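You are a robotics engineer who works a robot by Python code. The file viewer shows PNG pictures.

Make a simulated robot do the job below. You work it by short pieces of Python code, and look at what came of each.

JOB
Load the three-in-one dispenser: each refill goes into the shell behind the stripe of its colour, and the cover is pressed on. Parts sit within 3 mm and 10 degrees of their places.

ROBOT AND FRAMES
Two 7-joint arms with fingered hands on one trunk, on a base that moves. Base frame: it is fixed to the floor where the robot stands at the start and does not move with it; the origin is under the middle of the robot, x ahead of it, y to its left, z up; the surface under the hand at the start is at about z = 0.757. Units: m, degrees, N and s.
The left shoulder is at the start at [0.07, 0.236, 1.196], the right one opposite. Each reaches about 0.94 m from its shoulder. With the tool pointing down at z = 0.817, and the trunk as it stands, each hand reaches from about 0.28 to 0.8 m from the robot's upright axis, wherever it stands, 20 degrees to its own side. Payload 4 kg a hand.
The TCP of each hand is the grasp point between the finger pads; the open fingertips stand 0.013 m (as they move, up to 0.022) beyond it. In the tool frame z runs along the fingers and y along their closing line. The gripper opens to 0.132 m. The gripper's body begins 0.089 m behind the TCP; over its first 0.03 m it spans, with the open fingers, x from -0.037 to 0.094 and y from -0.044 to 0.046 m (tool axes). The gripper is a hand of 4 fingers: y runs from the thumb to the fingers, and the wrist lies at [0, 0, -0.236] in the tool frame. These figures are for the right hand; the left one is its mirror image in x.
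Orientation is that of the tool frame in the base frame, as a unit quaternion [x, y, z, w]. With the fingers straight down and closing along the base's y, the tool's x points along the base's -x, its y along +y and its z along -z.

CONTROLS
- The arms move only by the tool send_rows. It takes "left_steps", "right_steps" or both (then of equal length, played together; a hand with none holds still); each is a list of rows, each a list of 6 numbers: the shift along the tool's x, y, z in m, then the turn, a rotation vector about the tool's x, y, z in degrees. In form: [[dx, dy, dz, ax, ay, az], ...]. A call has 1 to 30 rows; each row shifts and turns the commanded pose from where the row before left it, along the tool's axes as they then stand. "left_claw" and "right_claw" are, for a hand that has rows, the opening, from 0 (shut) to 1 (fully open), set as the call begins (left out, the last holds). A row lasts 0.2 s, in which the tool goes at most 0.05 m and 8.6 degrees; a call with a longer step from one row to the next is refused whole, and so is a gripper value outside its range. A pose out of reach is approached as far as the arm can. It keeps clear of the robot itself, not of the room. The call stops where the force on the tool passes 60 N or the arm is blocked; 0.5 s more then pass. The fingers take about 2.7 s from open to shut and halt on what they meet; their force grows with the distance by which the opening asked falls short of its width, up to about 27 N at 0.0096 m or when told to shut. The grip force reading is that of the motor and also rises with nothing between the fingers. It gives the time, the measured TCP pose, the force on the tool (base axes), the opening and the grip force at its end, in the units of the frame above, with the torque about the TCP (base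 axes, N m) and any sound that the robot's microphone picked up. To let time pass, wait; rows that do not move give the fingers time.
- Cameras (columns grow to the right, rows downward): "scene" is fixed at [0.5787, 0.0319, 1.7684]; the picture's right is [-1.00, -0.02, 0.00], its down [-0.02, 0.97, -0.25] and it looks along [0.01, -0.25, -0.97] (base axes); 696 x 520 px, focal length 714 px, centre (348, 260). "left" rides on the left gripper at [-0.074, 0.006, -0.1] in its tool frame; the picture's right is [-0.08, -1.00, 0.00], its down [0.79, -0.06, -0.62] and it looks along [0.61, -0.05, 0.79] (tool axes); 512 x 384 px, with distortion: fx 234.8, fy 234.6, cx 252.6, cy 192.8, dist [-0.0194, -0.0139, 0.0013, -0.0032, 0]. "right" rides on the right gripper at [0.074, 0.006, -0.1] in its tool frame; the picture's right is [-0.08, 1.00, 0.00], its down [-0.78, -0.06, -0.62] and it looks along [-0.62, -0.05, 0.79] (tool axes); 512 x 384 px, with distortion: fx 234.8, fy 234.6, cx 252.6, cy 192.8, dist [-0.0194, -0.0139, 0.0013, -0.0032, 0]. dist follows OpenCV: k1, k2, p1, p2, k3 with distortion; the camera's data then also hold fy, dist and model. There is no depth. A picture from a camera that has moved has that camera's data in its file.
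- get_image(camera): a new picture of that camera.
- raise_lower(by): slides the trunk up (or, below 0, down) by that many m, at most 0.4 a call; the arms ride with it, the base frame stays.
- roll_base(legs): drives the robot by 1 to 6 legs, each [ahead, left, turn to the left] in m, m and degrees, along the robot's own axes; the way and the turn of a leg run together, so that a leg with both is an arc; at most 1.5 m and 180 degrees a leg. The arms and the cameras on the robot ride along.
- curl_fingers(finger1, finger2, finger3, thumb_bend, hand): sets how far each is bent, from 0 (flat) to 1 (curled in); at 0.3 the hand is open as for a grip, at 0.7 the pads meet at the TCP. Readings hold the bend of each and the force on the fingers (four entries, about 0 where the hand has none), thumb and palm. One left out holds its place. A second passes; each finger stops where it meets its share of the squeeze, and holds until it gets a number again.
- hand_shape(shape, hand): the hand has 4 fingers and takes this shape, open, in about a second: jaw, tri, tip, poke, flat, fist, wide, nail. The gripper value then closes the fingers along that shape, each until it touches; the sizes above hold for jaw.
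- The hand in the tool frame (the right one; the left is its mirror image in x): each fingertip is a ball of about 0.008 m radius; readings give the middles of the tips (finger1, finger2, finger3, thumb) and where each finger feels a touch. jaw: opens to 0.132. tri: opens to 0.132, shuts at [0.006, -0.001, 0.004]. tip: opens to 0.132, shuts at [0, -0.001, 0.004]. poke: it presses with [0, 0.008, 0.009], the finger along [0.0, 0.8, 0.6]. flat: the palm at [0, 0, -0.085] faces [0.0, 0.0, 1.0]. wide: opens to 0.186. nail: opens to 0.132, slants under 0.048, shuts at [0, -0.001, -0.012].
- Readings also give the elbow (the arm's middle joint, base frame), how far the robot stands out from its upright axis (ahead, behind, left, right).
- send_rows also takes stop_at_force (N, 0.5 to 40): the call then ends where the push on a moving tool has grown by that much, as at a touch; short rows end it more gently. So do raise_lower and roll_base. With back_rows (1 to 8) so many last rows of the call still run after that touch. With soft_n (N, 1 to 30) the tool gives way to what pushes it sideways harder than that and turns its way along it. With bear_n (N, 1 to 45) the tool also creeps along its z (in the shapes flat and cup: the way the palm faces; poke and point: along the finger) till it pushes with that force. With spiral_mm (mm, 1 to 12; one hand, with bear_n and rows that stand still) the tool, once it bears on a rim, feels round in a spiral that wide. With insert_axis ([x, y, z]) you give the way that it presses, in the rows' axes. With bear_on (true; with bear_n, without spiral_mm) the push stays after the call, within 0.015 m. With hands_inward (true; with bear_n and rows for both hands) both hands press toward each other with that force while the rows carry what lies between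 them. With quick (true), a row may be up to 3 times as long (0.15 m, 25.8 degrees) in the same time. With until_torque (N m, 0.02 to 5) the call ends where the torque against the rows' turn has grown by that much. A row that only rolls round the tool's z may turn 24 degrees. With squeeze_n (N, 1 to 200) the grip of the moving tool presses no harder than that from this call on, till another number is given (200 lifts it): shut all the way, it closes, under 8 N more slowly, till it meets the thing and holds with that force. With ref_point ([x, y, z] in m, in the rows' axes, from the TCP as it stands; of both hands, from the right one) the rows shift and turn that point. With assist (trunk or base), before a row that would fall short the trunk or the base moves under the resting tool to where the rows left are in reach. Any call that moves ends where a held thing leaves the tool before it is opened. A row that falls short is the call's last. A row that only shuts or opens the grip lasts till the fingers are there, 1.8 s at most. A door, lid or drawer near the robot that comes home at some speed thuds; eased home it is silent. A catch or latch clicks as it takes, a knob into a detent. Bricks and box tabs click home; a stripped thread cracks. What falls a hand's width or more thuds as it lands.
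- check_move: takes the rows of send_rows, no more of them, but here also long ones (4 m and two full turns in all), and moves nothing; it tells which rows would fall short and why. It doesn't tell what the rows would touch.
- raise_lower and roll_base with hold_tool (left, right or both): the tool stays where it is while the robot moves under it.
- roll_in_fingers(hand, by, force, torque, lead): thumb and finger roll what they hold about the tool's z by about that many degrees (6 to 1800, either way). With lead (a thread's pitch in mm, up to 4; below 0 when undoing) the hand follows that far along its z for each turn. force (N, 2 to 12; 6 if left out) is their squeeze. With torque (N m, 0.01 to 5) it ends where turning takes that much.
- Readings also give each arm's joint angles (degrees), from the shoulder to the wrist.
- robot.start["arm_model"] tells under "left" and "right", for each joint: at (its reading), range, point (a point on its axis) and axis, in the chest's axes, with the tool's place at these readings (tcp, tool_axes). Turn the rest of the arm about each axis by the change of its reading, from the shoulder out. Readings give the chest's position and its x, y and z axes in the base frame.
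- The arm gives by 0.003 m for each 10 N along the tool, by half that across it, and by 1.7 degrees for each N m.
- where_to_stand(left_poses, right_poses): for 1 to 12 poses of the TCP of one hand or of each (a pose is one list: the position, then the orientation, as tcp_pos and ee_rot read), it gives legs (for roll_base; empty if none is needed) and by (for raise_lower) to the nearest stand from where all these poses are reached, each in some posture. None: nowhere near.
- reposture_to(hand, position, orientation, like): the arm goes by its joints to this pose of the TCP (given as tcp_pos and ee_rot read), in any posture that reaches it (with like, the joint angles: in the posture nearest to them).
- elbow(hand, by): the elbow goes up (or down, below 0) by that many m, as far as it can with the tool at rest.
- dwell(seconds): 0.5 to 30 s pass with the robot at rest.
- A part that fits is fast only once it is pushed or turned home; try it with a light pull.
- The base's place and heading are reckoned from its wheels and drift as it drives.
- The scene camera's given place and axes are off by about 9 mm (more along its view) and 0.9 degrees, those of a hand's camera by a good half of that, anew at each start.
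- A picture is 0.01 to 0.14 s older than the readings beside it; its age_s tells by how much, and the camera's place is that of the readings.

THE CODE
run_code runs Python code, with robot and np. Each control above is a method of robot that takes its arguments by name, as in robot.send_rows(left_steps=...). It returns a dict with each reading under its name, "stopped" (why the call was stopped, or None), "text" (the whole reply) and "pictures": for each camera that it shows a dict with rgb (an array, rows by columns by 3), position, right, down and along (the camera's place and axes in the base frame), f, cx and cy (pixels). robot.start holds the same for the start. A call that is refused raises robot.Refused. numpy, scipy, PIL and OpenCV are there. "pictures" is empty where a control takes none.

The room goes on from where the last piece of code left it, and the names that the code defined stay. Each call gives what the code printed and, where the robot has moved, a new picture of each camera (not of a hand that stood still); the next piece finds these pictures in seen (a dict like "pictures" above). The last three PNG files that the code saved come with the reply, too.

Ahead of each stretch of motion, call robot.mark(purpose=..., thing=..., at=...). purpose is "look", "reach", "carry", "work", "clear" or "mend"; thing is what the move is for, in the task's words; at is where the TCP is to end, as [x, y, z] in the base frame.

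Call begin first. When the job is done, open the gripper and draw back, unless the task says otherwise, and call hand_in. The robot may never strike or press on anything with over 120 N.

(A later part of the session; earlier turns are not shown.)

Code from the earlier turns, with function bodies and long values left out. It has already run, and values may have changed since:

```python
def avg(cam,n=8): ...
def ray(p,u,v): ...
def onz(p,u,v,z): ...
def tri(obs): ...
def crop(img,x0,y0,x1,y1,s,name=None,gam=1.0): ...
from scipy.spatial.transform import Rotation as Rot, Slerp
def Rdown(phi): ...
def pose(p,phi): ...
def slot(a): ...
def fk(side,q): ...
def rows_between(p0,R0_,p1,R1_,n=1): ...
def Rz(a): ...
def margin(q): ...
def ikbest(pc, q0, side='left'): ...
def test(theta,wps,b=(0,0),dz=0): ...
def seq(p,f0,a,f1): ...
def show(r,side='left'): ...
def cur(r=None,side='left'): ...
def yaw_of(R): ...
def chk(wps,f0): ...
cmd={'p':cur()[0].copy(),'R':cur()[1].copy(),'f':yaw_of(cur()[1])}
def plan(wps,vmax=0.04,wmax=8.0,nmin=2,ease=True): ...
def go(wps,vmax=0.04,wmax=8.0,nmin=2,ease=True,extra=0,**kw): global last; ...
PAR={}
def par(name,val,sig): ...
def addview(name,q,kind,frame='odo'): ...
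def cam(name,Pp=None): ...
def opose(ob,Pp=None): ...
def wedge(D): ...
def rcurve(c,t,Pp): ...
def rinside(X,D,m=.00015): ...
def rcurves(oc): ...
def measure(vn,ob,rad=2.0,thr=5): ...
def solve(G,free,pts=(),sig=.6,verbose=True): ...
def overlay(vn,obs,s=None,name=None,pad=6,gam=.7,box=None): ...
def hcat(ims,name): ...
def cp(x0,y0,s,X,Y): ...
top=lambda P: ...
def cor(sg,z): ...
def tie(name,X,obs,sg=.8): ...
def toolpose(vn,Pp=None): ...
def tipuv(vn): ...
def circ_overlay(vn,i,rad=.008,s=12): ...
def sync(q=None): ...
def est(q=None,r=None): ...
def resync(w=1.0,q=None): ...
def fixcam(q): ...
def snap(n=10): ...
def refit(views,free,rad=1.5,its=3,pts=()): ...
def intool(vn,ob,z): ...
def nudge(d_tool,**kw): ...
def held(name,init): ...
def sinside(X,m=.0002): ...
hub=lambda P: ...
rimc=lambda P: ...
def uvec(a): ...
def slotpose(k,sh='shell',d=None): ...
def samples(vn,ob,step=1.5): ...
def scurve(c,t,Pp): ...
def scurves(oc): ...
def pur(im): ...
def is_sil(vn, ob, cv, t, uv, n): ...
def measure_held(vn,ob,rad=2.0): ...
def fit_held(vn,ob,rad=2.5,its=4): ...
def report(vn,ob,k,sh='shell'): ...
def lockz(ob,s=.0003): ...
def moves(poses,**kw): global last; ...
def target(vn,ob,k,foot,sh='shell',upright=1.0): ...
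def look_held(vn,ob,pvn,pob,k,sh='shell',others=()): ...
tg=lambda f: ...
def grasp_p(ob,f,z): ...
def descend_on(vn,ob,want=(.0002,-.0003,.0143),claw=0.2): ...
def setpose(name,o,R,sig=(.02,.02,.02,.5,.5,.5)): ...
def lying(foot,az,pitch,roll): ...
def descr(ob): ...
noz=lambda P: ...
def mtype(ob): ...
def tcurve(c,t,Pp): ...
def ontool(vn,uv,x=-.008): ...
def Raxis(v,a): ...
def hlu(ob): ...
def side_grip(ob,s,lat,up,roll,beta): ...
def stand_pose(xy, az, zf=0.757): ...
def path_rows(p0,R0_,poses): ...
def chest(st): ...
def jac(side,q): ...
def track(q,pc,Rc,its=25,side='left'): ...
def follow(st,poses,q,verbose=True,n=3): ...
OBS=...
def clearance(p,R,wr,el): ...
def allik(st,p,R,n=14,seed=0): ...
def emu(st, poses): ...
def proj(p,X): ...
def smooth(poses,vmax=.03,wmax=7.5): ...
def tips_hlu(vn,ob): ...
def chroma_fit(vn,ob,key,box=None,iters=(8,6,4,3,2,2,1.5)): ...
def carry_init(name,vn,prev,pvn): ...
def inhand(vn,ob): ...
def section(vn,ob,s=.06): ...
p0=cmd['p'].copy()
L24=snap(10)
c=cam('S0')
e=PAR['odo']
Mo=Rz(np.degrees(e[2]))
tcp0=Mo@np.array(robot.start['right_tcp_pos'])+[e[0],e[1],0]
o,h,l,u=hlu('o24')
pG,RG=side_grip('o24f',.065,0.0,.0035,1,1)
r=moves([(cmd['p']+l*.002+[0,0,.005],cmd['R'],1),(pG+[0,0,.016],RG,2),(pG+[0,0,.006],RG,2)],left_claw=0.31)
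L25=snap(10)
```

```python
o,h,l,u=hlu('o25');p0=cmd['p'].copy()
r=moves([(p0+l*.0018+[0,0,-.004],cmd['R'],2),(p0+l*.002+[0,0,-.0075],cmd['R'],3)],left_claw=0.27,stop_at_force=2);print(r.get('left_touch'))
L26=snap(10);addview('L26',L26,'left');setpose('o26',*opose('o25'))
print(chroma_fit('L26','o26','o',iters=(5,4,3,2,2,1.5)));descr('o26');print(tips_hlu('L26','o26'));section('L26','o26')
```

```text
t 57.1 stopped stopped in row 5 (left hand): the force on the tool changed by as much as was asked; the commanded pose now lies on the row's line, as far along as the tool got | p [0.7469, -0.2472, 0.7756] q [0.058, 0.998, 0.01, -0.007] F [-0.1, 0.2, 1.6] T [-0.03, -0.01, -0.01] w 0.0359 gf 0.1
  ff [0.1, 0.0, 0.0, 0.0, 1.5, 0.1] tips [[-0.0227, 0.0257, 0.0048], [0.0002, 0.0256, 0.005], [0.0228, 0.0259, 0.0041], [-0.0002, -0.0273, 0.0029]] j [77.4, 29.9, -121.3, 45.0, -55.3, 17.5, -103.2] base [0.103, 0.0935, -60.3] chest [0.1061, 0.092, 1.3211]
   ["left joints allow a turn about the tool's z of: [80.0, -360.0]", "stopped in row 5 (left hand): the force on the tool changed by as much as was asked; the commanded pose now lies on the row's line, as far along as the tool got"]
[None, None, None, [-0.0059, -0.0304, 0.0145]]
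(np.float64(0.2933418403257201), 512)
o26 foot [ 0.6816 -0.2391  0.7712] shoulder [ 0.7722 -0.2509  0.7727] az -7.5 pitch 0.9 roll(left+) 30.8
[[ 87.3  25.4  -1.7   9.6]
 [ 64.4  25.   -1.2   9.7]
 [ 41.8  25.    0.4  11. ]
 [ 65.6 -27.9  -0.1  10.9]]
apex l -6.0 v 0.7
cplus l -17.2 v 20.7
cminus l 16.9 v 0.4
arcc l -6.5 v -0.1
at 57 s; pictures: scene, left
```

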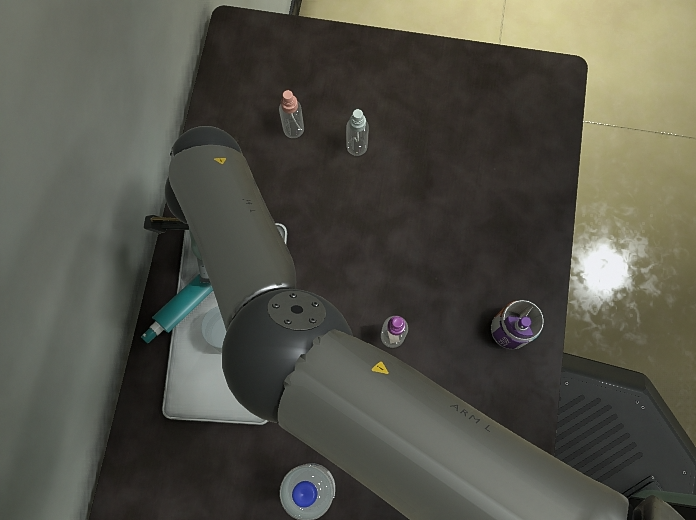

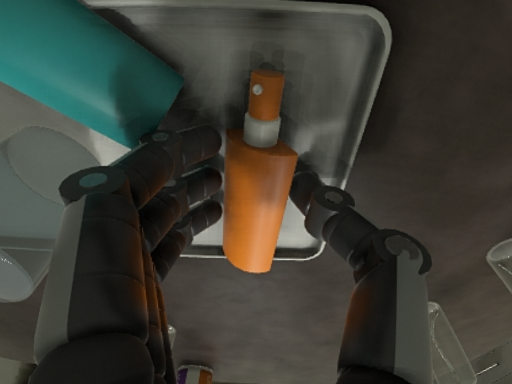

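```python
r=robot.send_rows(left_steps=[[0]*6]*9,left_claw=0.0,squeeze_n=6);last=r;show(r);print(r.get('left_touch'))
L27=snap(10);addview('L27',L27,'left')
def multi_fit(vn,ob,prev,rolls=(0,10,20),pvn=None):
    best=None
    for dr in rolls:
        if pvn: carry_init(ob,vn,prev,pvn);o,R=opose(ob)
        else: o,R=opose(prev)
        setpose(ob,o,R@Rz(-dr));m_=chroma_fit(vn,ob,ob[0],iters=(6,4,3,2,2,1.5));sc=m_[0]/m_[1]**2
        if best is None or sc<best[0]: best=(sc,PAR[ob].copy(),m_)
    PAR[ob]=best[1];print('fit',best[2])
multi_fit('L27','o27','o26');descr('o27');print(tips_hlu('L27','o27'));section('L27','o27');inhand('L27','o27')
overlay('L27',['o27'],4,'a.png',box=(130,30,390,290))
```

```text
t 59.5 stopped None | p [0.7473, -0.2489, 0.7756] q [0.058, 0.998, 0.01, -0.007] F [1.1, 0.9, 0.0] T [0.0, -0.01, 0.0] w 0.0231 gf 6.0
  ff [2.1, 1.1, 1.8, 0.0, 4.5, 0.0] tips [[-0.0227, 0.0189, 0.0052], [0.0, 0.0187, 0.0045], [0.0238, 0.0186, 0.0053], [0.0001, -0.0216, 0.0028]] j [77.4, 29.8, -121.4, 44.6, -55.4, 17.7, -103.3] base [0.103, 0.0935, -60.3] chest [0.1061, 0.0919, 1.3211]
   ["left joints allow a turn about the tool's z of: [80.0, -360.0]"]
[[-0.0233, 0.0129, 0.0062], [-0.0001, 0.0121, 0.0061], [0.0231, 0.0118, 0.006], [-0.0004, -0.0149, 0.0008]]
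fit (np.float64(0.2831545807972702), 426)
o27 foot [ 0.6817 -0.2443  0.7735] shoulder [ 0.7725 -0.2544  0.7746] az -6.4 pitch 0.7 roll(left+) 40.0
[[ 88.3  21.2  -4.1   9.2]
 [ 65.6  21.1  -2.7  10.2]
 [ 41.8  21.1  -2.9   9.8]
 [ 65.4 -19.2  -1.7  11.2]]
apex l -7.6 v 3.8
cplus l -15.4 v 25.4
cminus l 15.0 v -0.1
arcc l -8.2 v 3.1
in hand: foot [65.6 -2.7  3.2] axis [-1.     0.005 -0.028] outward [ 0.024  0.656 -0.755] roll 41.0
at 60 s; pictures: scene, left, a.png
```

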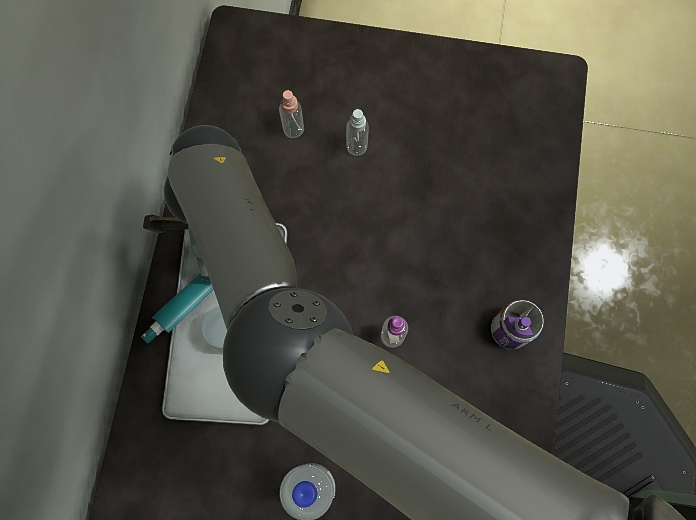

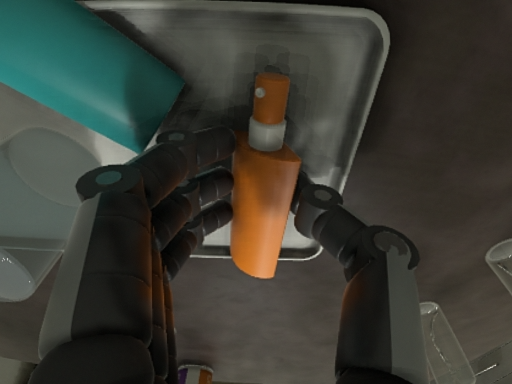

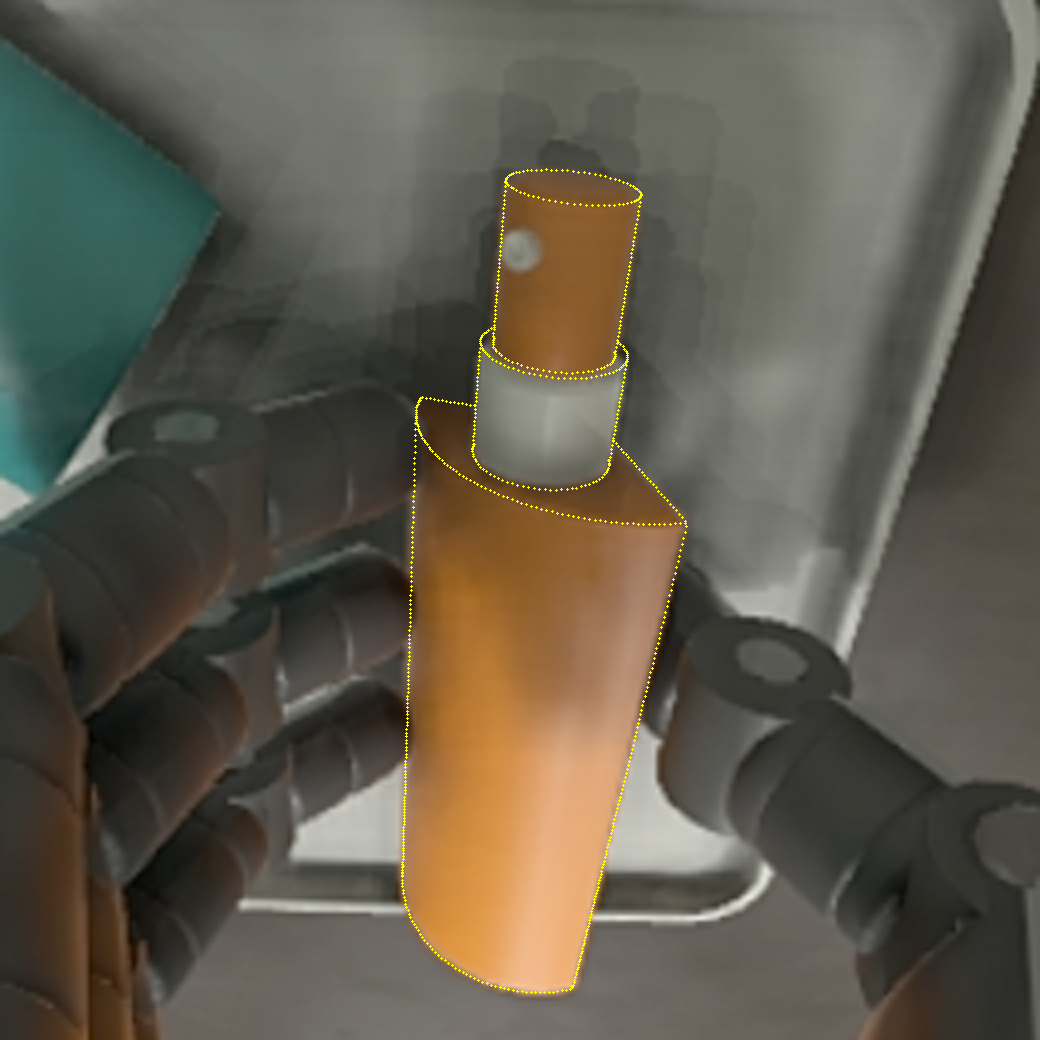

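```python
p0=cmd['p'].copy()
r=moves([(p0+[0.0005,0,.002],cmd['R'],2),(p0+[0.001,0,.010],cmd['R'],3)]);print(r.get('left_touch'))
L28=snap(10);addview('L28',L28,'left')
multi_fit('L28','o28','o27',pvn='L27',rolls=(0,12));descr('o28');print(tips_hlu('L28','o28'));section('L28','o28');inhand('L28','o28')
overlay('L28',['o28'],4,'a.png',box=(130,30,390,290))
```

```text
t 60.9 stopped None | p [0.7491, -0.2481, 0.7845] q [0.058, 0.998, 0.01, -0.007] F [0.1, 0.1, -0.6] T [-0.03, -0.01, 0.01] w 0.0223 gf 6.0
  ff [1.8, 0.7, 1.2, 0.0, 4.0, 0.0] tips [[-0.0227, 0.0189, 0.0052], [0.0, 0.0187, 0.0045], [0.0235, 0.0175, 0.0045], [0.0001, -0.0212, 0.0031]] j [78.5, 30.7, -121.2, 46.2, -56.2, 17.3, -103.2] base [0.103, 0.0935, -60.3] chest [0.1063, 0.0919, 1.3211]
   ["left joints allow a turn about the tool's z of: [80.0, -360.0]"]
[[-0.0229, 0.0116, 0.0058], [0.0007, 0.0116, 0.0063], [0.0223, 0.0109, 0.0076], [0.0003, -0.0131, 0.0018]]
fit (np.float64(0.2558666634976148), 413)
o28 foot [ 0.6836 -0.2434  0.7747] shoulder [ 0.7739 -0.2539  0.7838] az -6.6 pitch 5.7 roll(left+) 46.3
[[ 88.   20.8  -4.8  17.4]
 [ 65.5  20.6  -1.5  18.4]
 [ 42.2  19.4   1.2  18.8]
 [ 65.5 -19.3  -0.7  19.2]]
apex l -8.5 v 11.3
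cplus l -13.9 v 33.4
cminus l 13.5 v 4.8
arcc l -9.2 v 10.6
in hand: foot [65.3 -2.  10.3] axis [-0.993  0.002 -0.116] outward [ 0.08   0.735 -0.673] roll 47.5
at 61 s; pictures: scene, left, a.png
```

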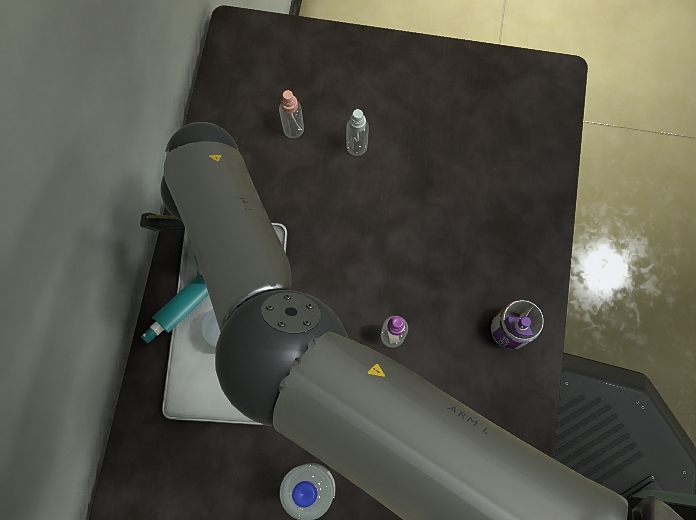

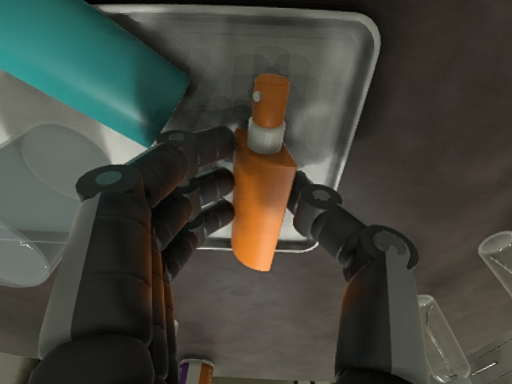

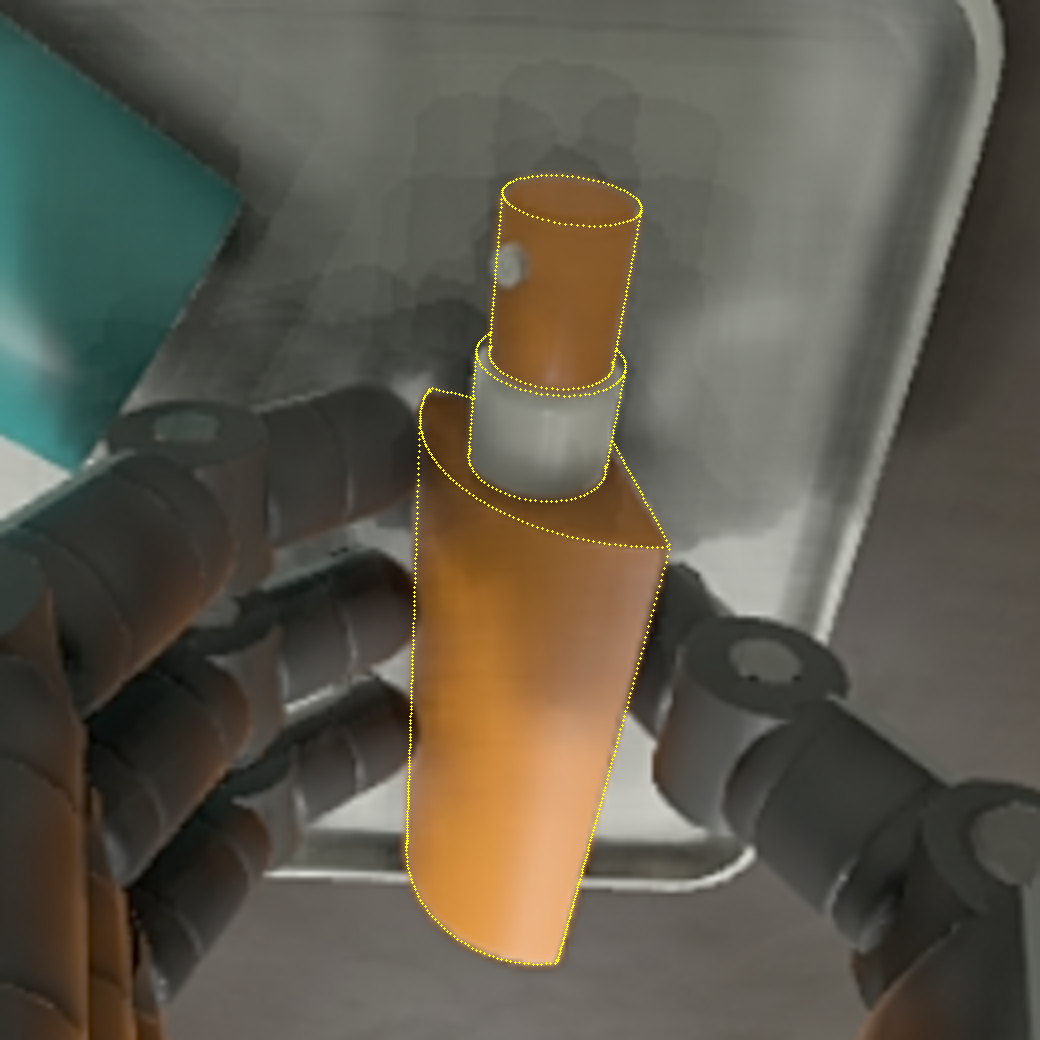

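```python
FLOOR=.7613
pr,Rr=inhand('L28','o28');pt,Rt=toolpose('L28');off_p=cmd['p']-pt;off_R=cmd['R']@Rt.T
piv=np.array([0,0,.003]);M=Raxis([0,1,0],4.7);t1=(M@Rr)[:,2]
if abs(t1[2])>abs(Rr[2,2]): M=M.T
pr2,Rr2=piv+M@(pr-piv),M@Rr;print(pr2,Rr2[:,2])
def foot_pts():
    t=np.linspace(0,1,15);return np.vstack([rcurve(('arc',0),t,PAR),rcurve(('flat',1,0),t,PAR),rcurve(('flat',-1,0),t,PAR)])
def ladder(alpha,az,xy,gap,pr,Rr,floor=FLOOR):
    h=np.r_[uvec(az),0];l=np.cross([0,0,1.],h);R=Raxis(l,-alpha)@np.array([-h,l,[0,0,-1.]]).T
    low=((foot_pts()@Rr.T+pr)@R.T)[:,2].min();return np.r_[xy,floor+gap-low],R
stN=(0.103,0.0935,-60.3,0.125);o_,M_=chest(stN)
for xy,az in [((.745,-.262),-7),((.745,-.265),-12),((.76,-.265),-7),((.76,-.268),-15)]:
    ps=[ladder(a,-7+(az+7)*a/88,np.array([.749,-.248])+(np.array(xy)-[.749,-.248])*a/88,0,pr2,Rr2) for a in (25,50,70,88)]
    m,q2=follow(stN,ps,np.array(last['left_joint angles']),False,n=4);pts=fk('left',q2)[2]
    print(xy,az,np.round(m),np.round(q2),clearance(*ps[-1],M_@pts[5]+o_,M_@pts[3]+o_),ps[-1][0],robot.check_move(left_steps=path_rows(cmd['p'],cmd['R'],ps))['text'].split('\n')[0])
```

```text
in hand: foot [65.3 -2.  10.3] axis [-0.993  0.002 -0.116] outward [ 0.08   0.735 -0.673] roll 47.5
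[ 0.0656 -0.002   0.0049] [-0.9994  0.0021 -0.0343]
(0.745, -0.262) -7 [27. 17. 15. 18.] [  54.   18. -110.   52.  -51.  -97.  -85.] (np.float64(0.002), 'pcap') [ 0.745  -0.262   0.8271] every row is in reach
(0.745, -0.265) -12 [28. 20. 22. 19.] [  56.   20. -116.   57.  -48.  -96.  -84.] (np.float64(-0.01), 'pcap') [ 0.745  -0.265   0.8271] every row is in reach
(0.76, -0.265) -7 [27. 18. 18. 21.] [  55.   17. -113.   49.  -49.  -94.  -85.] (np.float64(0.006), 'pcap') [ 0.76   -0.265   0.8271] every row is in reach
(0.76, -0.268) -15 [28. 25. 30. 22.] [  59.   21. -123.   58.  -43.  -93.  -85.] (np.float64(-0.012), 'pcap') [ 0.76   -0.268   0.8271] every row is in reach
at 61 s; pictures: scene
```

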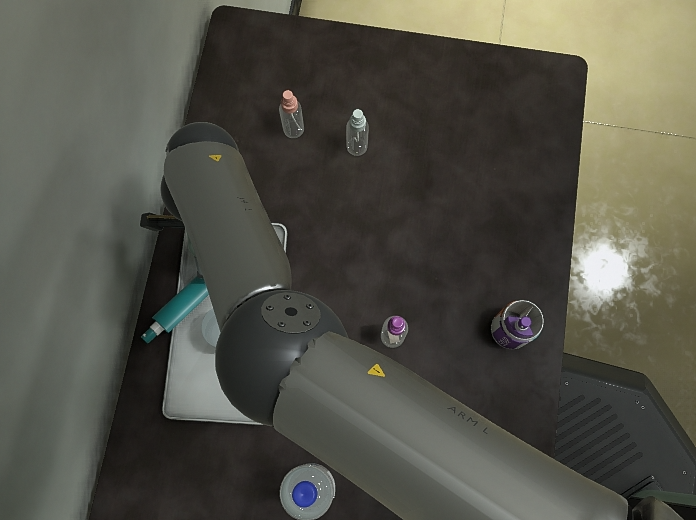

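```python
def clear2(p,R,P5):
    el,j5,wr=P5[3],P5[4],P5[5]
    S=[(el+(j5-el)*t,.042) for t in np.linspace(0,1,12)]+[(j5+(wr-j5)*t,.042) for t in np.linspace(0,1,5)]+[(p+R@[0,0,z],.046) for z in np.linspace(-.236,-.09,6)]+[(p+R@[x,y,z],.012) for x in(-.023,.023) for y,z in((.05,0),(.055,-.04),(-.05,0),(-.055,-.04),(0,0))]
    out={}
    for k,(x,y,r_,zt) in OBS.items(): out[k]=round(float(min(np.hypot(max(np.hypot(c_[0]-x,c_[1]-y)-r_,0),max(c_[2]-zt,0))-rad for c_,rad in S)),3)
    return {k:v for k,v in out.items() if v<.06}
def lpath(xy,az,als,pr,Rr,gap=0): return [ladder(a,-7+(az+7)*a/88,np.array([.749,-.248])+(np.array(xy)-[.749,-.248])*a/88,gap,pr,Rr) for a in als]
for xy,az in [((.75,-.268),-7),((.76,-.27),-3),((.76,-.27),2),((.76,-.27),7)]:
    ps=lpath(xy,az,(25,50,70,88),pr2,Rr2)
    m,q2=follow(stN,ps,np.array(last['left_joint angles']),False,n=4);pts=fk('left',q2)[2]@M_.T+o_
    print(xy,az,np.round(m),np.round(q2),clear2(*ps[-1],pts),robot.check_move(left_steps=path_rows(cmd['p'],cmd['R'],ps))['text'].split('\n')[0])
```

```text
(0.75, -0.268) -7 [27. 17. 16. 20.] [  55.   17. -111.   49.  -50.  -95.  -85.] {'pcap': 0.046, 'cover': 0.043} every row is in reach
(0.76, -0.27) -3 [27. 16. 13. 23.] [  54.   13. -110.   41.  -51.  -92.  -85.] {'cover': 0.045} every row is in reach
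(0.76, -0.27) 2 [26. 14.  6. 25.] [  53.    8. -107.   31.  -51.  -90.  -86.] {'cover': 0.048} every row is in reach
(0.76, -0.27) 7 [25. 12.  4. 21.] [  52.    5. -104.   23.  -44.  -90.  -95.] {'cover': 0.049} every row is in reach
at 61 s; pictures: scene
```

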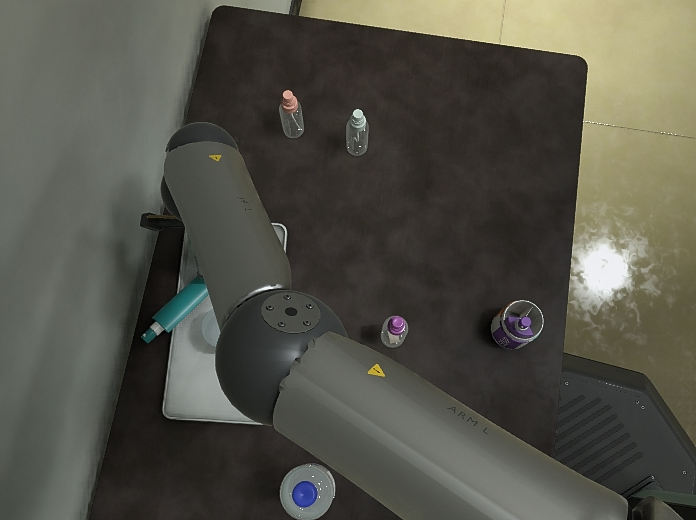

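```python
XY,AZ=(.745,-.263),-6
def tocmd(ps): return [(p+off_p,off_R@R,1) for p,R in ps]
ps=lpath(XY,AZ,(1.5,4.5,9,15,21,26,28),pr2,Rr2);print([np.round(p,4) for p,R in ps],pt)
r=moves(tocmd(ps),squeeze_n=10,left_claw=0.0);print(r.get('left_touch'))
L29=snap(10);addview('L29',L29,'left')
p_,R_=toolpose('L29');setpose('o29',p_+R_@pr2,R_@Rr2);multi_fit('L29','o29b','o29',rolls=(0,12));descr('o29b');print(tips_hlu('L29','o29b'));pr3,Rr3=inhand('L29','o29b')
def lowest(ob): o,R=opose(ob);return round(((foot_pts()@R.T+o)[:,2].min()-FLOOR)*1000,1)
print('gap',lowest('o29b'))
overlay('L29',['o29b'],4,'a.png',box=(130,30,390,290))
```

```text
[array([ 0.7489, -0.2483,  0.7827]), array([ 0.7488, -0.2488,  0.7861]), array([ 0.7486, -0.2495,  0.791 ]), array([ 0.7483, -0.2506,  0.7972]), array([ 0.748 , -0.2516,  0.8031]), array([ 0.7478, -0.2524,  0.8076]), array([ 0.7477, -0.2528,  0.8093])] [ 0.7488 -0.2491  0.7839]
t 62.8 stopped None | p [0.747, -0.2534, 0.8108] q [0.059, 0.969, -0.015, 0.24] F [0.4, -0.2, -1.0] T [-0.02, -0.03, 0.0] w 0.0211 gf 10.0
  ff [3.1, 1.8, 2.8, 0.1, 7.8, 0.0] tips [[-0.0234, 0.0182, 0.0049], [0.0006, 0.018, 0.0048], [0.0231, 0.017, 0.0053], [-0.0002, -0.0189, 0.0041]] j [83.0, 35.3, -122.7, 76.0, -56.3, -25.1, -82.7] base [0.103, 0.0935, -60.3] chest [0.1061, 0.092, 1.3211]
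   ["left joints allow a turn about the tool's z of: [100.0, -360.0]"]
[[-0.0224, 0.0123, 0.0057], [0.0002, 0.0118, 0.0059], [0.0224, 0.012, 0.0063], [-0.0003, -0.0125, 0.0023]]
fit (np.float64(0.2025359456450021), 372)
o29b foot [ 0.6921 -0.2487  0.7735] shoulder [ 0.7701 -0.258   0.8201] az -6.8 pitch 30.7 roll(left+) 51.7
[[ 89.3  19.8  -2.2  55.8]
 [ 65.3  19.7  -0.9  44.7]
 [ 42.8  18.7  -0.3  33.8]
 [ 66.1 -17.2  -0.2  45.7]]
in hand: foot [65.8 -1.7  7.2] axis [-0.999  0.001 -0.05 ] outward [ 0.032  0.784 -0.62 ] roll 51.7
gap -1.4
at 63 s; pictures: scene, left, a.png
```

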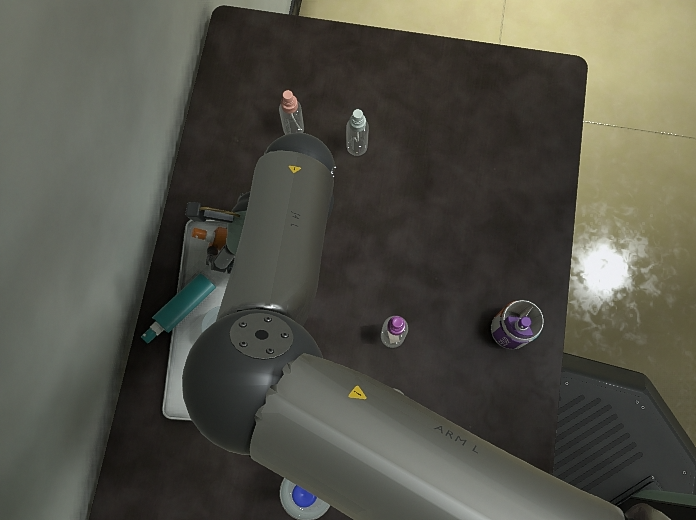

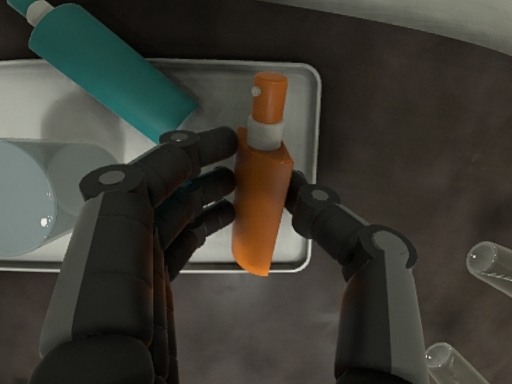

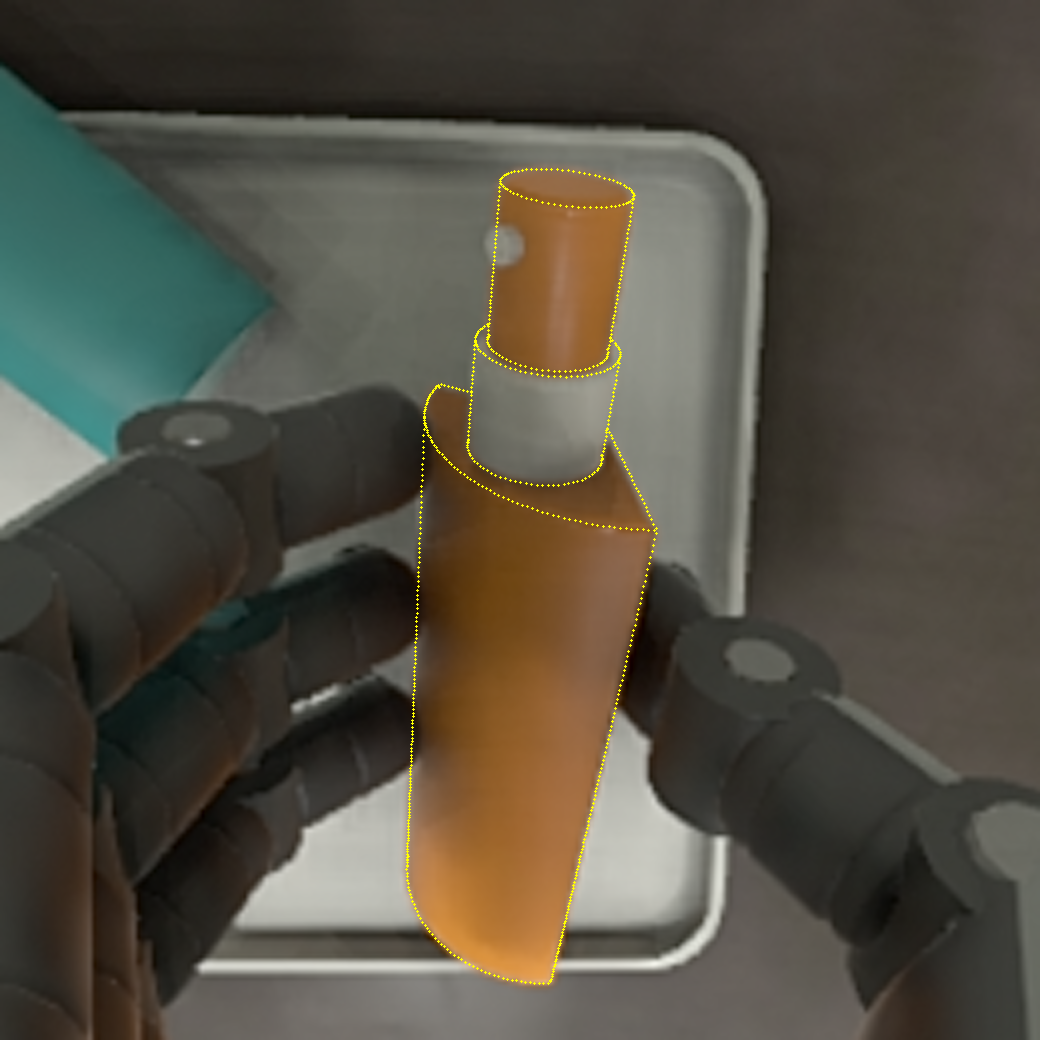

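```python
pt,Rt=toolpose('L29');off_p=cmd['p']-pt;off_R=cmd['R']@Rt.T;print(off_p,Rot.from_matrix(off_R).as_rotvec(degrees=True))
als=(30,34,40,46,52,58,64,70,76,81,85,87)
ps=[lpath(XY,AZ,(a,),pr3,Rr3,gap=-.001+.004*(a-28)/59)[0] for a in als]
r=moves(tocmd(ps));print(r.get('left_touch'),r['left_elbow'])
L30=snap(10);addview('L30',L30,'left')
multi_fit('L30','o30','o29b',rolls=(0,10),pvn='L29');pr4,Rr4=inhand('L30','o30');print('gap',lowest('o30'),PAR['o30'],np.degrees(PAR['o30'][3:]))
overlay('L30',['o30'],4,'a.png',box=(130,30,390,290))
```

```text
[-0.0008  0.0017  0.0004] [ 0.0512 -0.2237  0.1918]
t 67.0 stopped None | p [0.7462, -0.2612, 0.8318] q [0.038, 0.724, -0.034, 0.688] F [-0.7, -0.4, -1.1] T [0.0, 0.01, 0.0] w 0.0213 gf 9.6
  ff [3.6, 1.7, 2.7, 0.1, 8.0, 0.1] tips [[-0.0236, 0.0165, 0.0043], [0.0006, 0.018, 0.0048], [0.0231, 0.017, 0.0053], [-0.0002, -0.0189, 0.0041]] j [53.8, 16.2, -106.7, 48.6, -61.5, -97.1, -76.1] base [0.103, 0.0935, -60.3] chest [0.1053, 0.0927, 1.3226]
   ["left joints allow a turn about the tool's z of: [130.0, -360.0]"]
[[-0.0237, 0.0114, 0.005], [0.0004, 0.0108, 0.0052], [0.0234, 0.011, 0.0068], [-0.0005, -0.0117, 0.0026]] [0.5375, -0.049, 1.1175]
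fit (np.float64(0.19766301155420424), 397)
in hand: foot [65.7 -1.4  8.2] axis [-0.997 -0.005 -0.074] outward [ 0.042  0.788 -0.614] roll 52.1
gap 3.5 [ 0.7504 -0.2637  0.7653  2.1309  0.0044 -0.0241] [122.0925   0.2518  -1.3788]
at 67 s; pictures: scene, left, a.png
```

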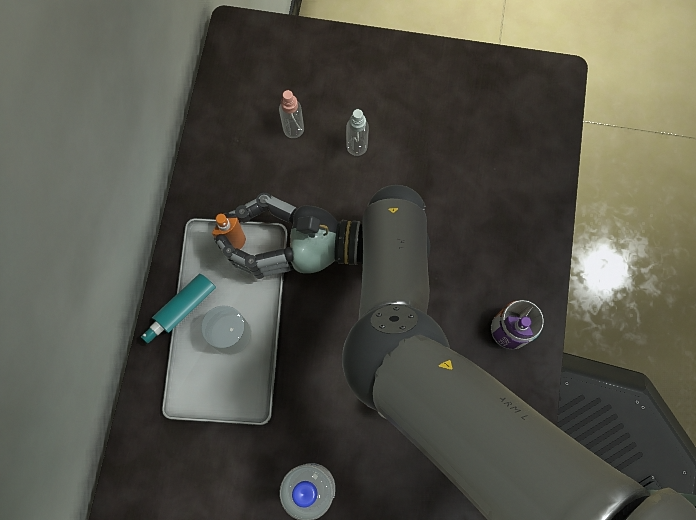

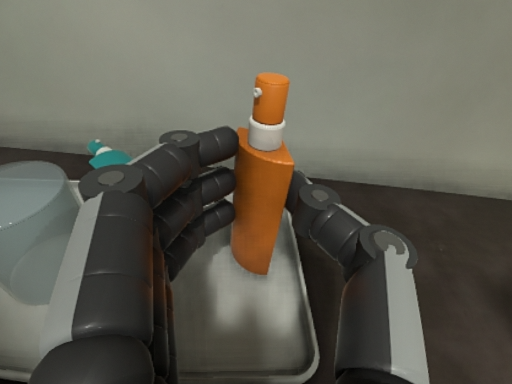

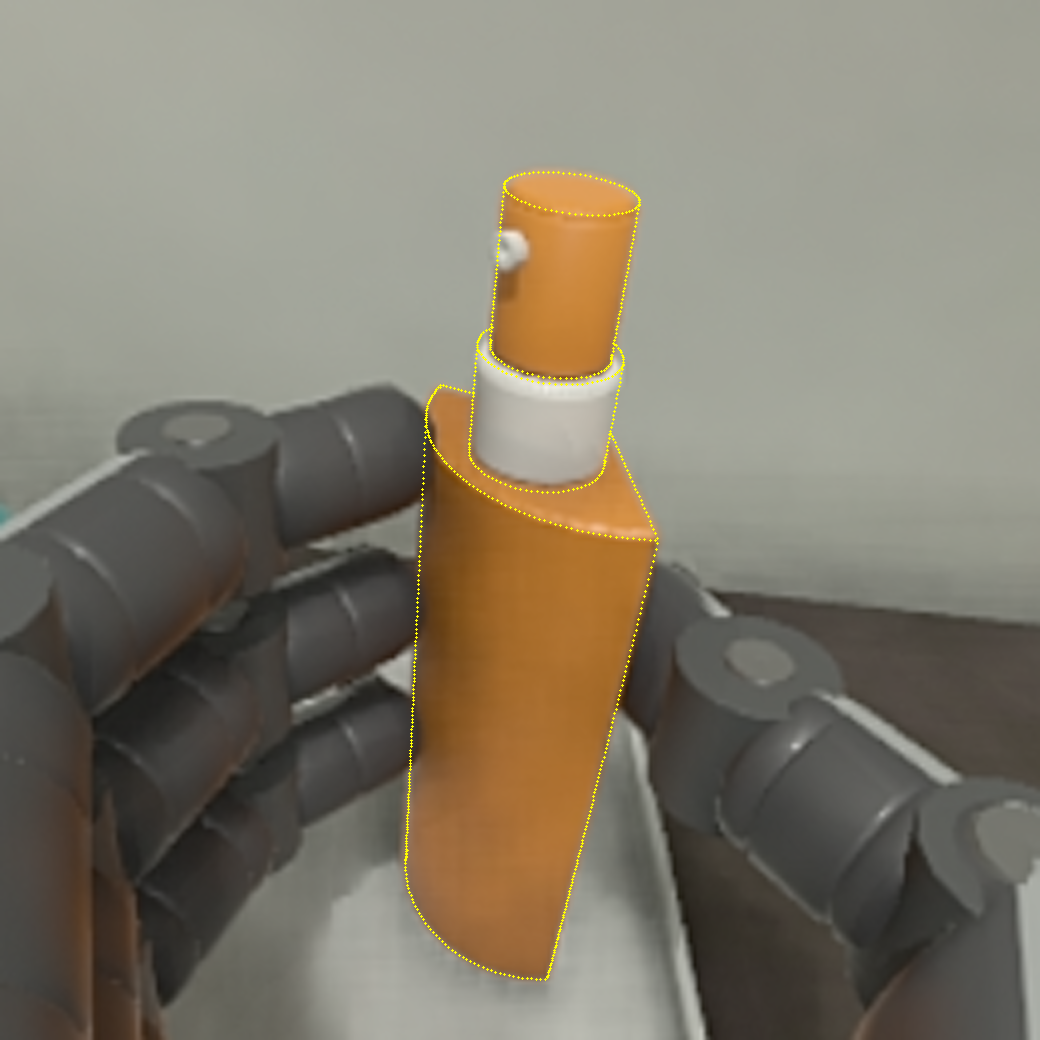

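```python
o,R=opose('o30');pt,Rt=toolpose('L30');dR=Rot.from_rotvec([-PAR['o30'][4],-PAR['o30'][5],0]).as_matrix()
p1=cmd['p']+(o+dR@(pt-o)-pt);R1=dR@cmd['R']
r=moves([(p1+[0,0,-.002],R1,2),(p1+[0,0,-.0055],R1,4)],stop_at_force=1.5);print(r.get('left_touch'))
L31=snap(10);addview('L31',L31,'left')
multi_fit('L31','o31','o30',rolls=(0,),pvn='L30');inhand('L31','o31');print('gap',lowest('o31'),PAR['o31'],np.degrees(PAR['o31'][3:]))
```

```text
t 68.9 stopped stopped in row 6 (left hand): the force on the tool changed by as much as was asked; the commanded pose now lies on the row's line, as far along as the tool got | p [0.7485, -0.2603, 0.8273] q [0.036, 0.732, -0.037, 0.679] F [-1.1, -0.2, -0.5] T [0.01, 0.02, -0.02] w 0.0213 gf 10.5
  ff [3.5, 1.7, 2.8, 0.0, 8.2, 0.0] tips [[-0.0236, 0.0165, 0.0043], [0.0006, 0.018, 0.0048], [0.0231, 0.017, 0.0053], [-0.0002, -0.0189, 0.0041]] j [54.3, 16.2, -107.8, 48.7, -60.8, -94.9, -75.9] base [0.103, 0.0935, -60.3] chest [0.1051, 0.0928, 1.3226]
   ["left joints allow a turn about the tool's z of: [130.0, -360.0]", "stopped in row 6 (left hand): the force on the tool changed by as much as was asked; the commanded pose now lies on the row's line, as far along as the tool got"]
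[[-0.023, 0.0112, 0.0052], [0.0002, 0.011, 0.0063], [0.0227, 0.0115, 0.0075], [-0.0002, -0.0118, 0.0017]]
fit (np.float64(0.20522836080262086), 408)
in hand: foot [65.5 -1.3  8.6] axis [-0.997 -0.006 -0.08 ] outward [ 0.044  0.79  -0.611] roll 52.3
gap -0.4 [ 0.7516 -0.2634  0.761   2.1271 -0.0006 -0.0064] [121.8746  -0.0346  -0.3646]
at 69 s; pictures: scene, left
```

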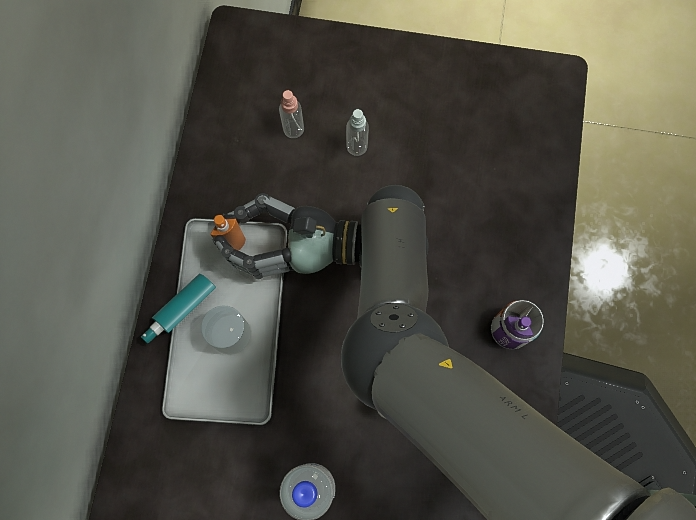

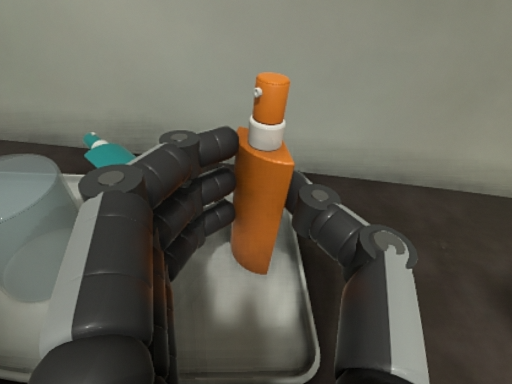

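```python
r=robot.send_rows(left_steps=[[0]*6],left_claw=0.4);last=r;show(r)
L32=snap(10);addview('L32',L32,'left');par('o32',PAR['o31'][[0,1,3]],[.01,.01,.3])
refit(dict(L32=['o32']),['o32'],rad=3,its=4);print(np.degrees(PAR['o32'][2]))
xy=PAR['o32'][:2];fo=np.degrees(PAR['o32'][2])-60;print(fo)
resync(1.0,L32['raw']);R0h=cmd['R'];p0=cmd['p'].copy()
Rv=Rdown(-6);sl=Slerp([0,1],Rot.from_matrix([R0h,Rv]))
poses=[(p0+[-.012,0,.025],sl(.2).as_matrix()),(np.r_[xy-[.012,0],.895],sl(.65).as_matrix()),(np.r_[xy-[.004,0],.918],Rdown(4)),(np.r_[xy,.925],Rdown(fo))]
sm=smooth(poses,vmax=.02);rows=[];pp_,Rp=cmd['p'],cmd['R']
for p,R,n in sm: rows+=rows_between(pp_,Rp,p,R,n);pp_,Rp=p,R
print(len(rows),robot.check_move(left_steps=rows)['text'].split('\n')[0])
overlay('L32',['o32'],4,'a.png',box=(130,30,390,290))
```

```text
t 70.4 stopped None | p [0.7485, -0.2605, 0.8272] q [0.036, 0.732, -0.038, 0.68] F [-0.1, 0.6, 0.3] T [-0.01, -0.01, -0.03] w 0.051 gf 0.0
  ff [0.1, 0.1, 0.0, 0.0, 0.1, 0.0] tips [[-0.0232, 0.0344, 0.0058], [0.0001, 0.034, 0.0053], [0.0228, 0.0336, 0.0048], [0.0001, -0.0348, 0.0041]] j [54.3, 16.2, -107.8, 48.6, -60.8, -94.9, -75.9] base [0.103, 0.0935, -60.3] chest [0.1052, 0.0928, 1.3226]
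   ["left joints allow a turn about the tool's z of: [130.0, -360.0]"]
edges 394 med 0.2977079485506391 pts rms 0
  o32 [ 0.7515 -0.263   2.1429] +- [0.0001 0.     0.0033]
122.77993329236888
62.77993329236888
23 every row is in reach
at 70 s; pictures: scene, left, a.png
```

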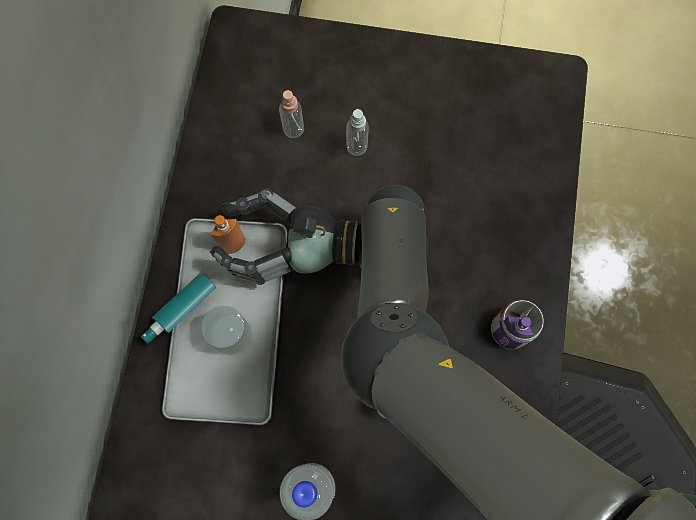

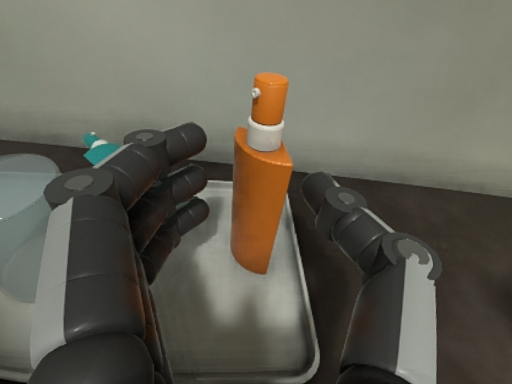

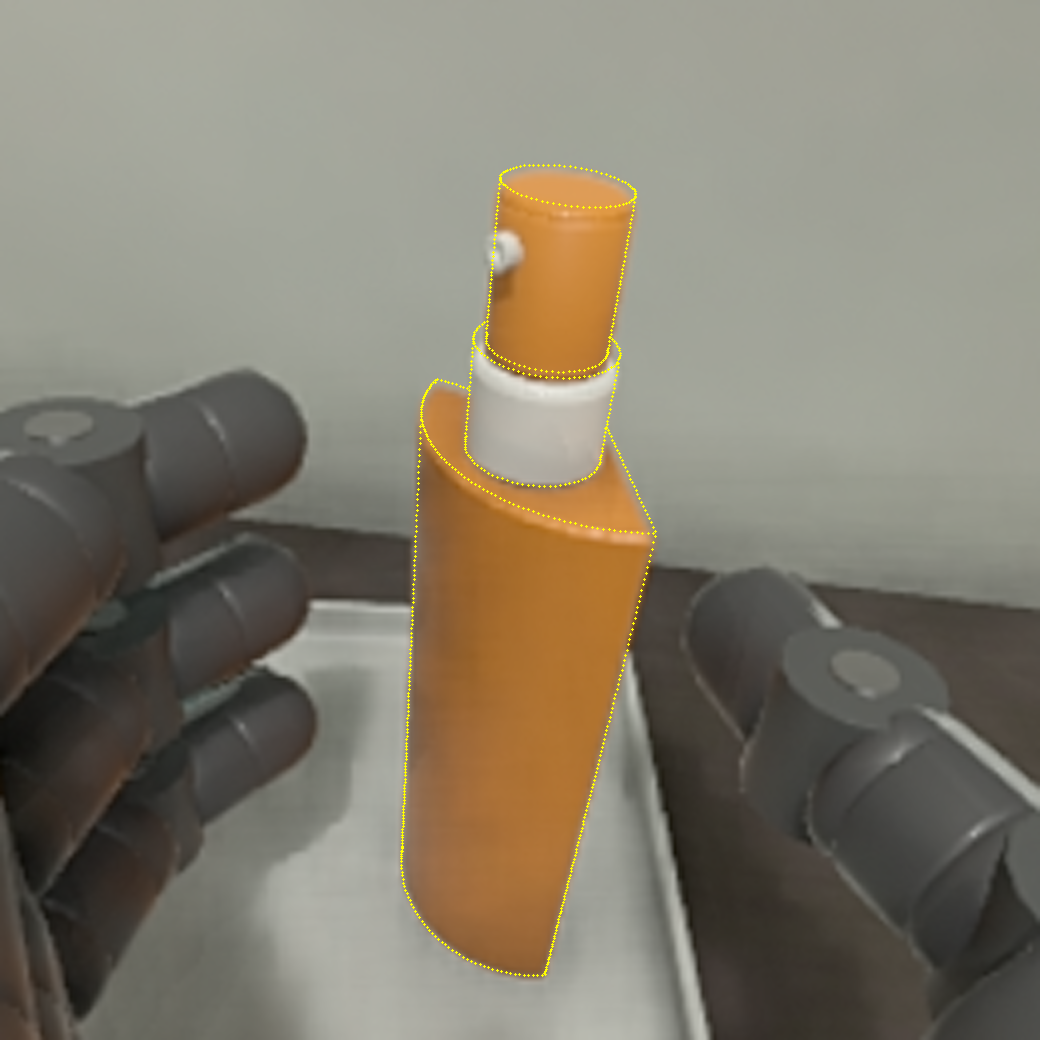

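```python
sxy,a=slotpose('orange');f1=a-60;print(sxy,f1)
chkp=poses+[(np.r_[xy,.867],Rdown(fo)),(np.r_[xy,.96],Rdown(fo)),(np.array([.55,-.23,1.0]),Rdown(-30)),(np.r_[sxy,.99],Rdown(f1)),(np.r_[sxy,.866],Rdown(f1))]
rw=path_rows(cmd['p'],cmd['R'],poses[:3])[:0];pp_,Rp=cmd['p'],cmd['R']
for p,R in chkp: rw+=rows_between(pp_,Rp,p,R,2);pp_,Rp=p,R
t=robot.check_move(left_steps=rw)['text'].split('\n')[0];print(t)
m,q2=follow(stN,chkp[2:],np.array([88,35,-122,60,-62,15,-95.]),True)
```

```text
[ 0.356  -0.1496] -128.74978680549665
left hand would fall short: row 6, 12, 13, 14, 15, 16, 17, 18 (row 6: joint 6, 7 at its end (1 is at the shoulder); short by 0.003 m and 3.0 degrees; another posture of the arm reaches the last pose; with assist the robot looks for a place from which the rows are in reach)
   q [  95.   37. -122.   62.  -66.   17.  -88.] margin 18.0 j 5 err 0.0 elbow [ 0.653 -0.01   1.33 ] wrist [ 0.748 -0.263  1.154]
   q [  94.   38. -119.   61.  -68.   15.  -32.] margin 15.6 j 5 err 0.0 elbow [ 0.654 -0.009  1.328] wrist [ 0.752 -0.263  1.161]
   q [  88.   35. -121.   56.  -62.   16.  -32.] margin 21.8 j 5 err 0.0 elbow [ 0.646 -0.022  1.296] wrist [ 0.752 -0.263  1.103]
   q [ 101.   38. -124.   64.  -68.   19.  -29.] margin 15.6 j 5 err 0.0 elbow [ 0.653 -0.006  1.357] wrist [ 0.752 -0.263  1.196]
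   q [ 114.   39. -126.  109.  -65.   12.  -83.] margin 18.9 j 5 err 0.0 elbow [0.648 0.015 1.422] wrist [ 0.55  -0.23   1.236]
   q [ 115.   22. -121.  137.  -59.    2. -139.] margin 7.4 j 4 err 0.0 elbow [ 0.585 -0.067  1.447] wrist [ 0.356 -0.15   1.226]
   q [  95.   19. -127.  125.  -58.  -15. -149.] margin 18.8 j 4 err 0.0 elbow [ 0.589 -0.097  1.33 ] wrist [ 0.356 -0.15   1.102]
at 70 s; pictures: scene
```

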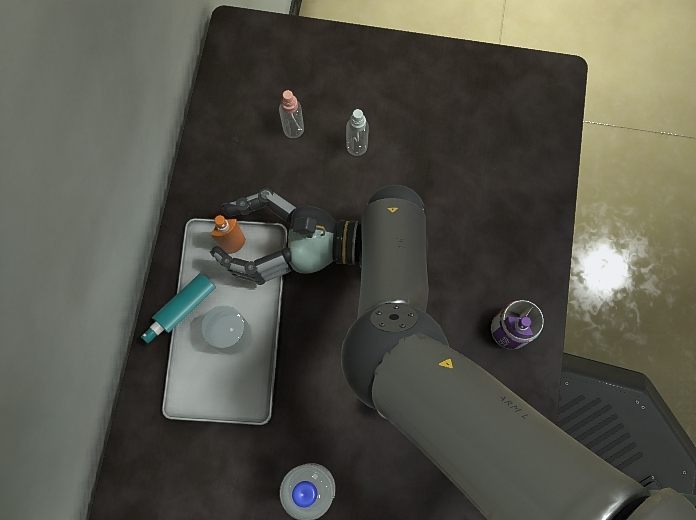

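```python
def tryp(ps,ns):
    rw=[];pp_,Rp=cmd['p'],cmd['R']
    for (p,R),n in zip(ps,ns): rw+=rows_between(pp_,Rp,p,R,n);pp_,Rp=p,R
    t=robot.check_move(left_steps=rw)['text'].split('\n')[0];return t[:170]
tail=chkp[3:]
def lad(a,z,az=-6,dx=0): h=np.r_[uvec(az),0];l=np.cross([0,0,1.],h);return (np.r_[xy+[dx,0],z],Raxis(l,-a)@np.array([-h,l,[0,0,-1.]]).T)
for nm,ps in dict(low=[lad(60,.83),lad(30,.84),lad(0,.86),lad(0,.92)],mid=[lad(60,.845),lad(30,.875),lad(0,.915)],hi=[lad(70,.852,dx=-.012),lad(30,.895,dx=-.012),lad(0,.92)],
                  yawp=[lad(60,.845,2),lad(30,.875,8),lad(0,.915,10)],yawm=[lad(60,.845,-14),lad(30,.875,-14),lad(0,.915,-6)]).items():
    print(nm,tryp(ps+tail,[4]*len(ps)+[1,1,1,2,2,1]))
```

```text
low every row is in reach
mid every row is in reach
hi left hand would fall short: row 12, 13, 16, 17, 18, 19, 20 (row 12: joint 6, 7 at its end (1 is at the shoulder); short by 0.008 m and 7.0 degrees; another posture of the
yawp left hand would fall short: row 16, 17, 18, 19, 20 (row 16: joint 6 at its end (1 is at the shoulder); short by 0.105 m and 47.0 degrees; another posture of the arm reach
yawm every row is in reach
at 70 s; pictures: scene
```

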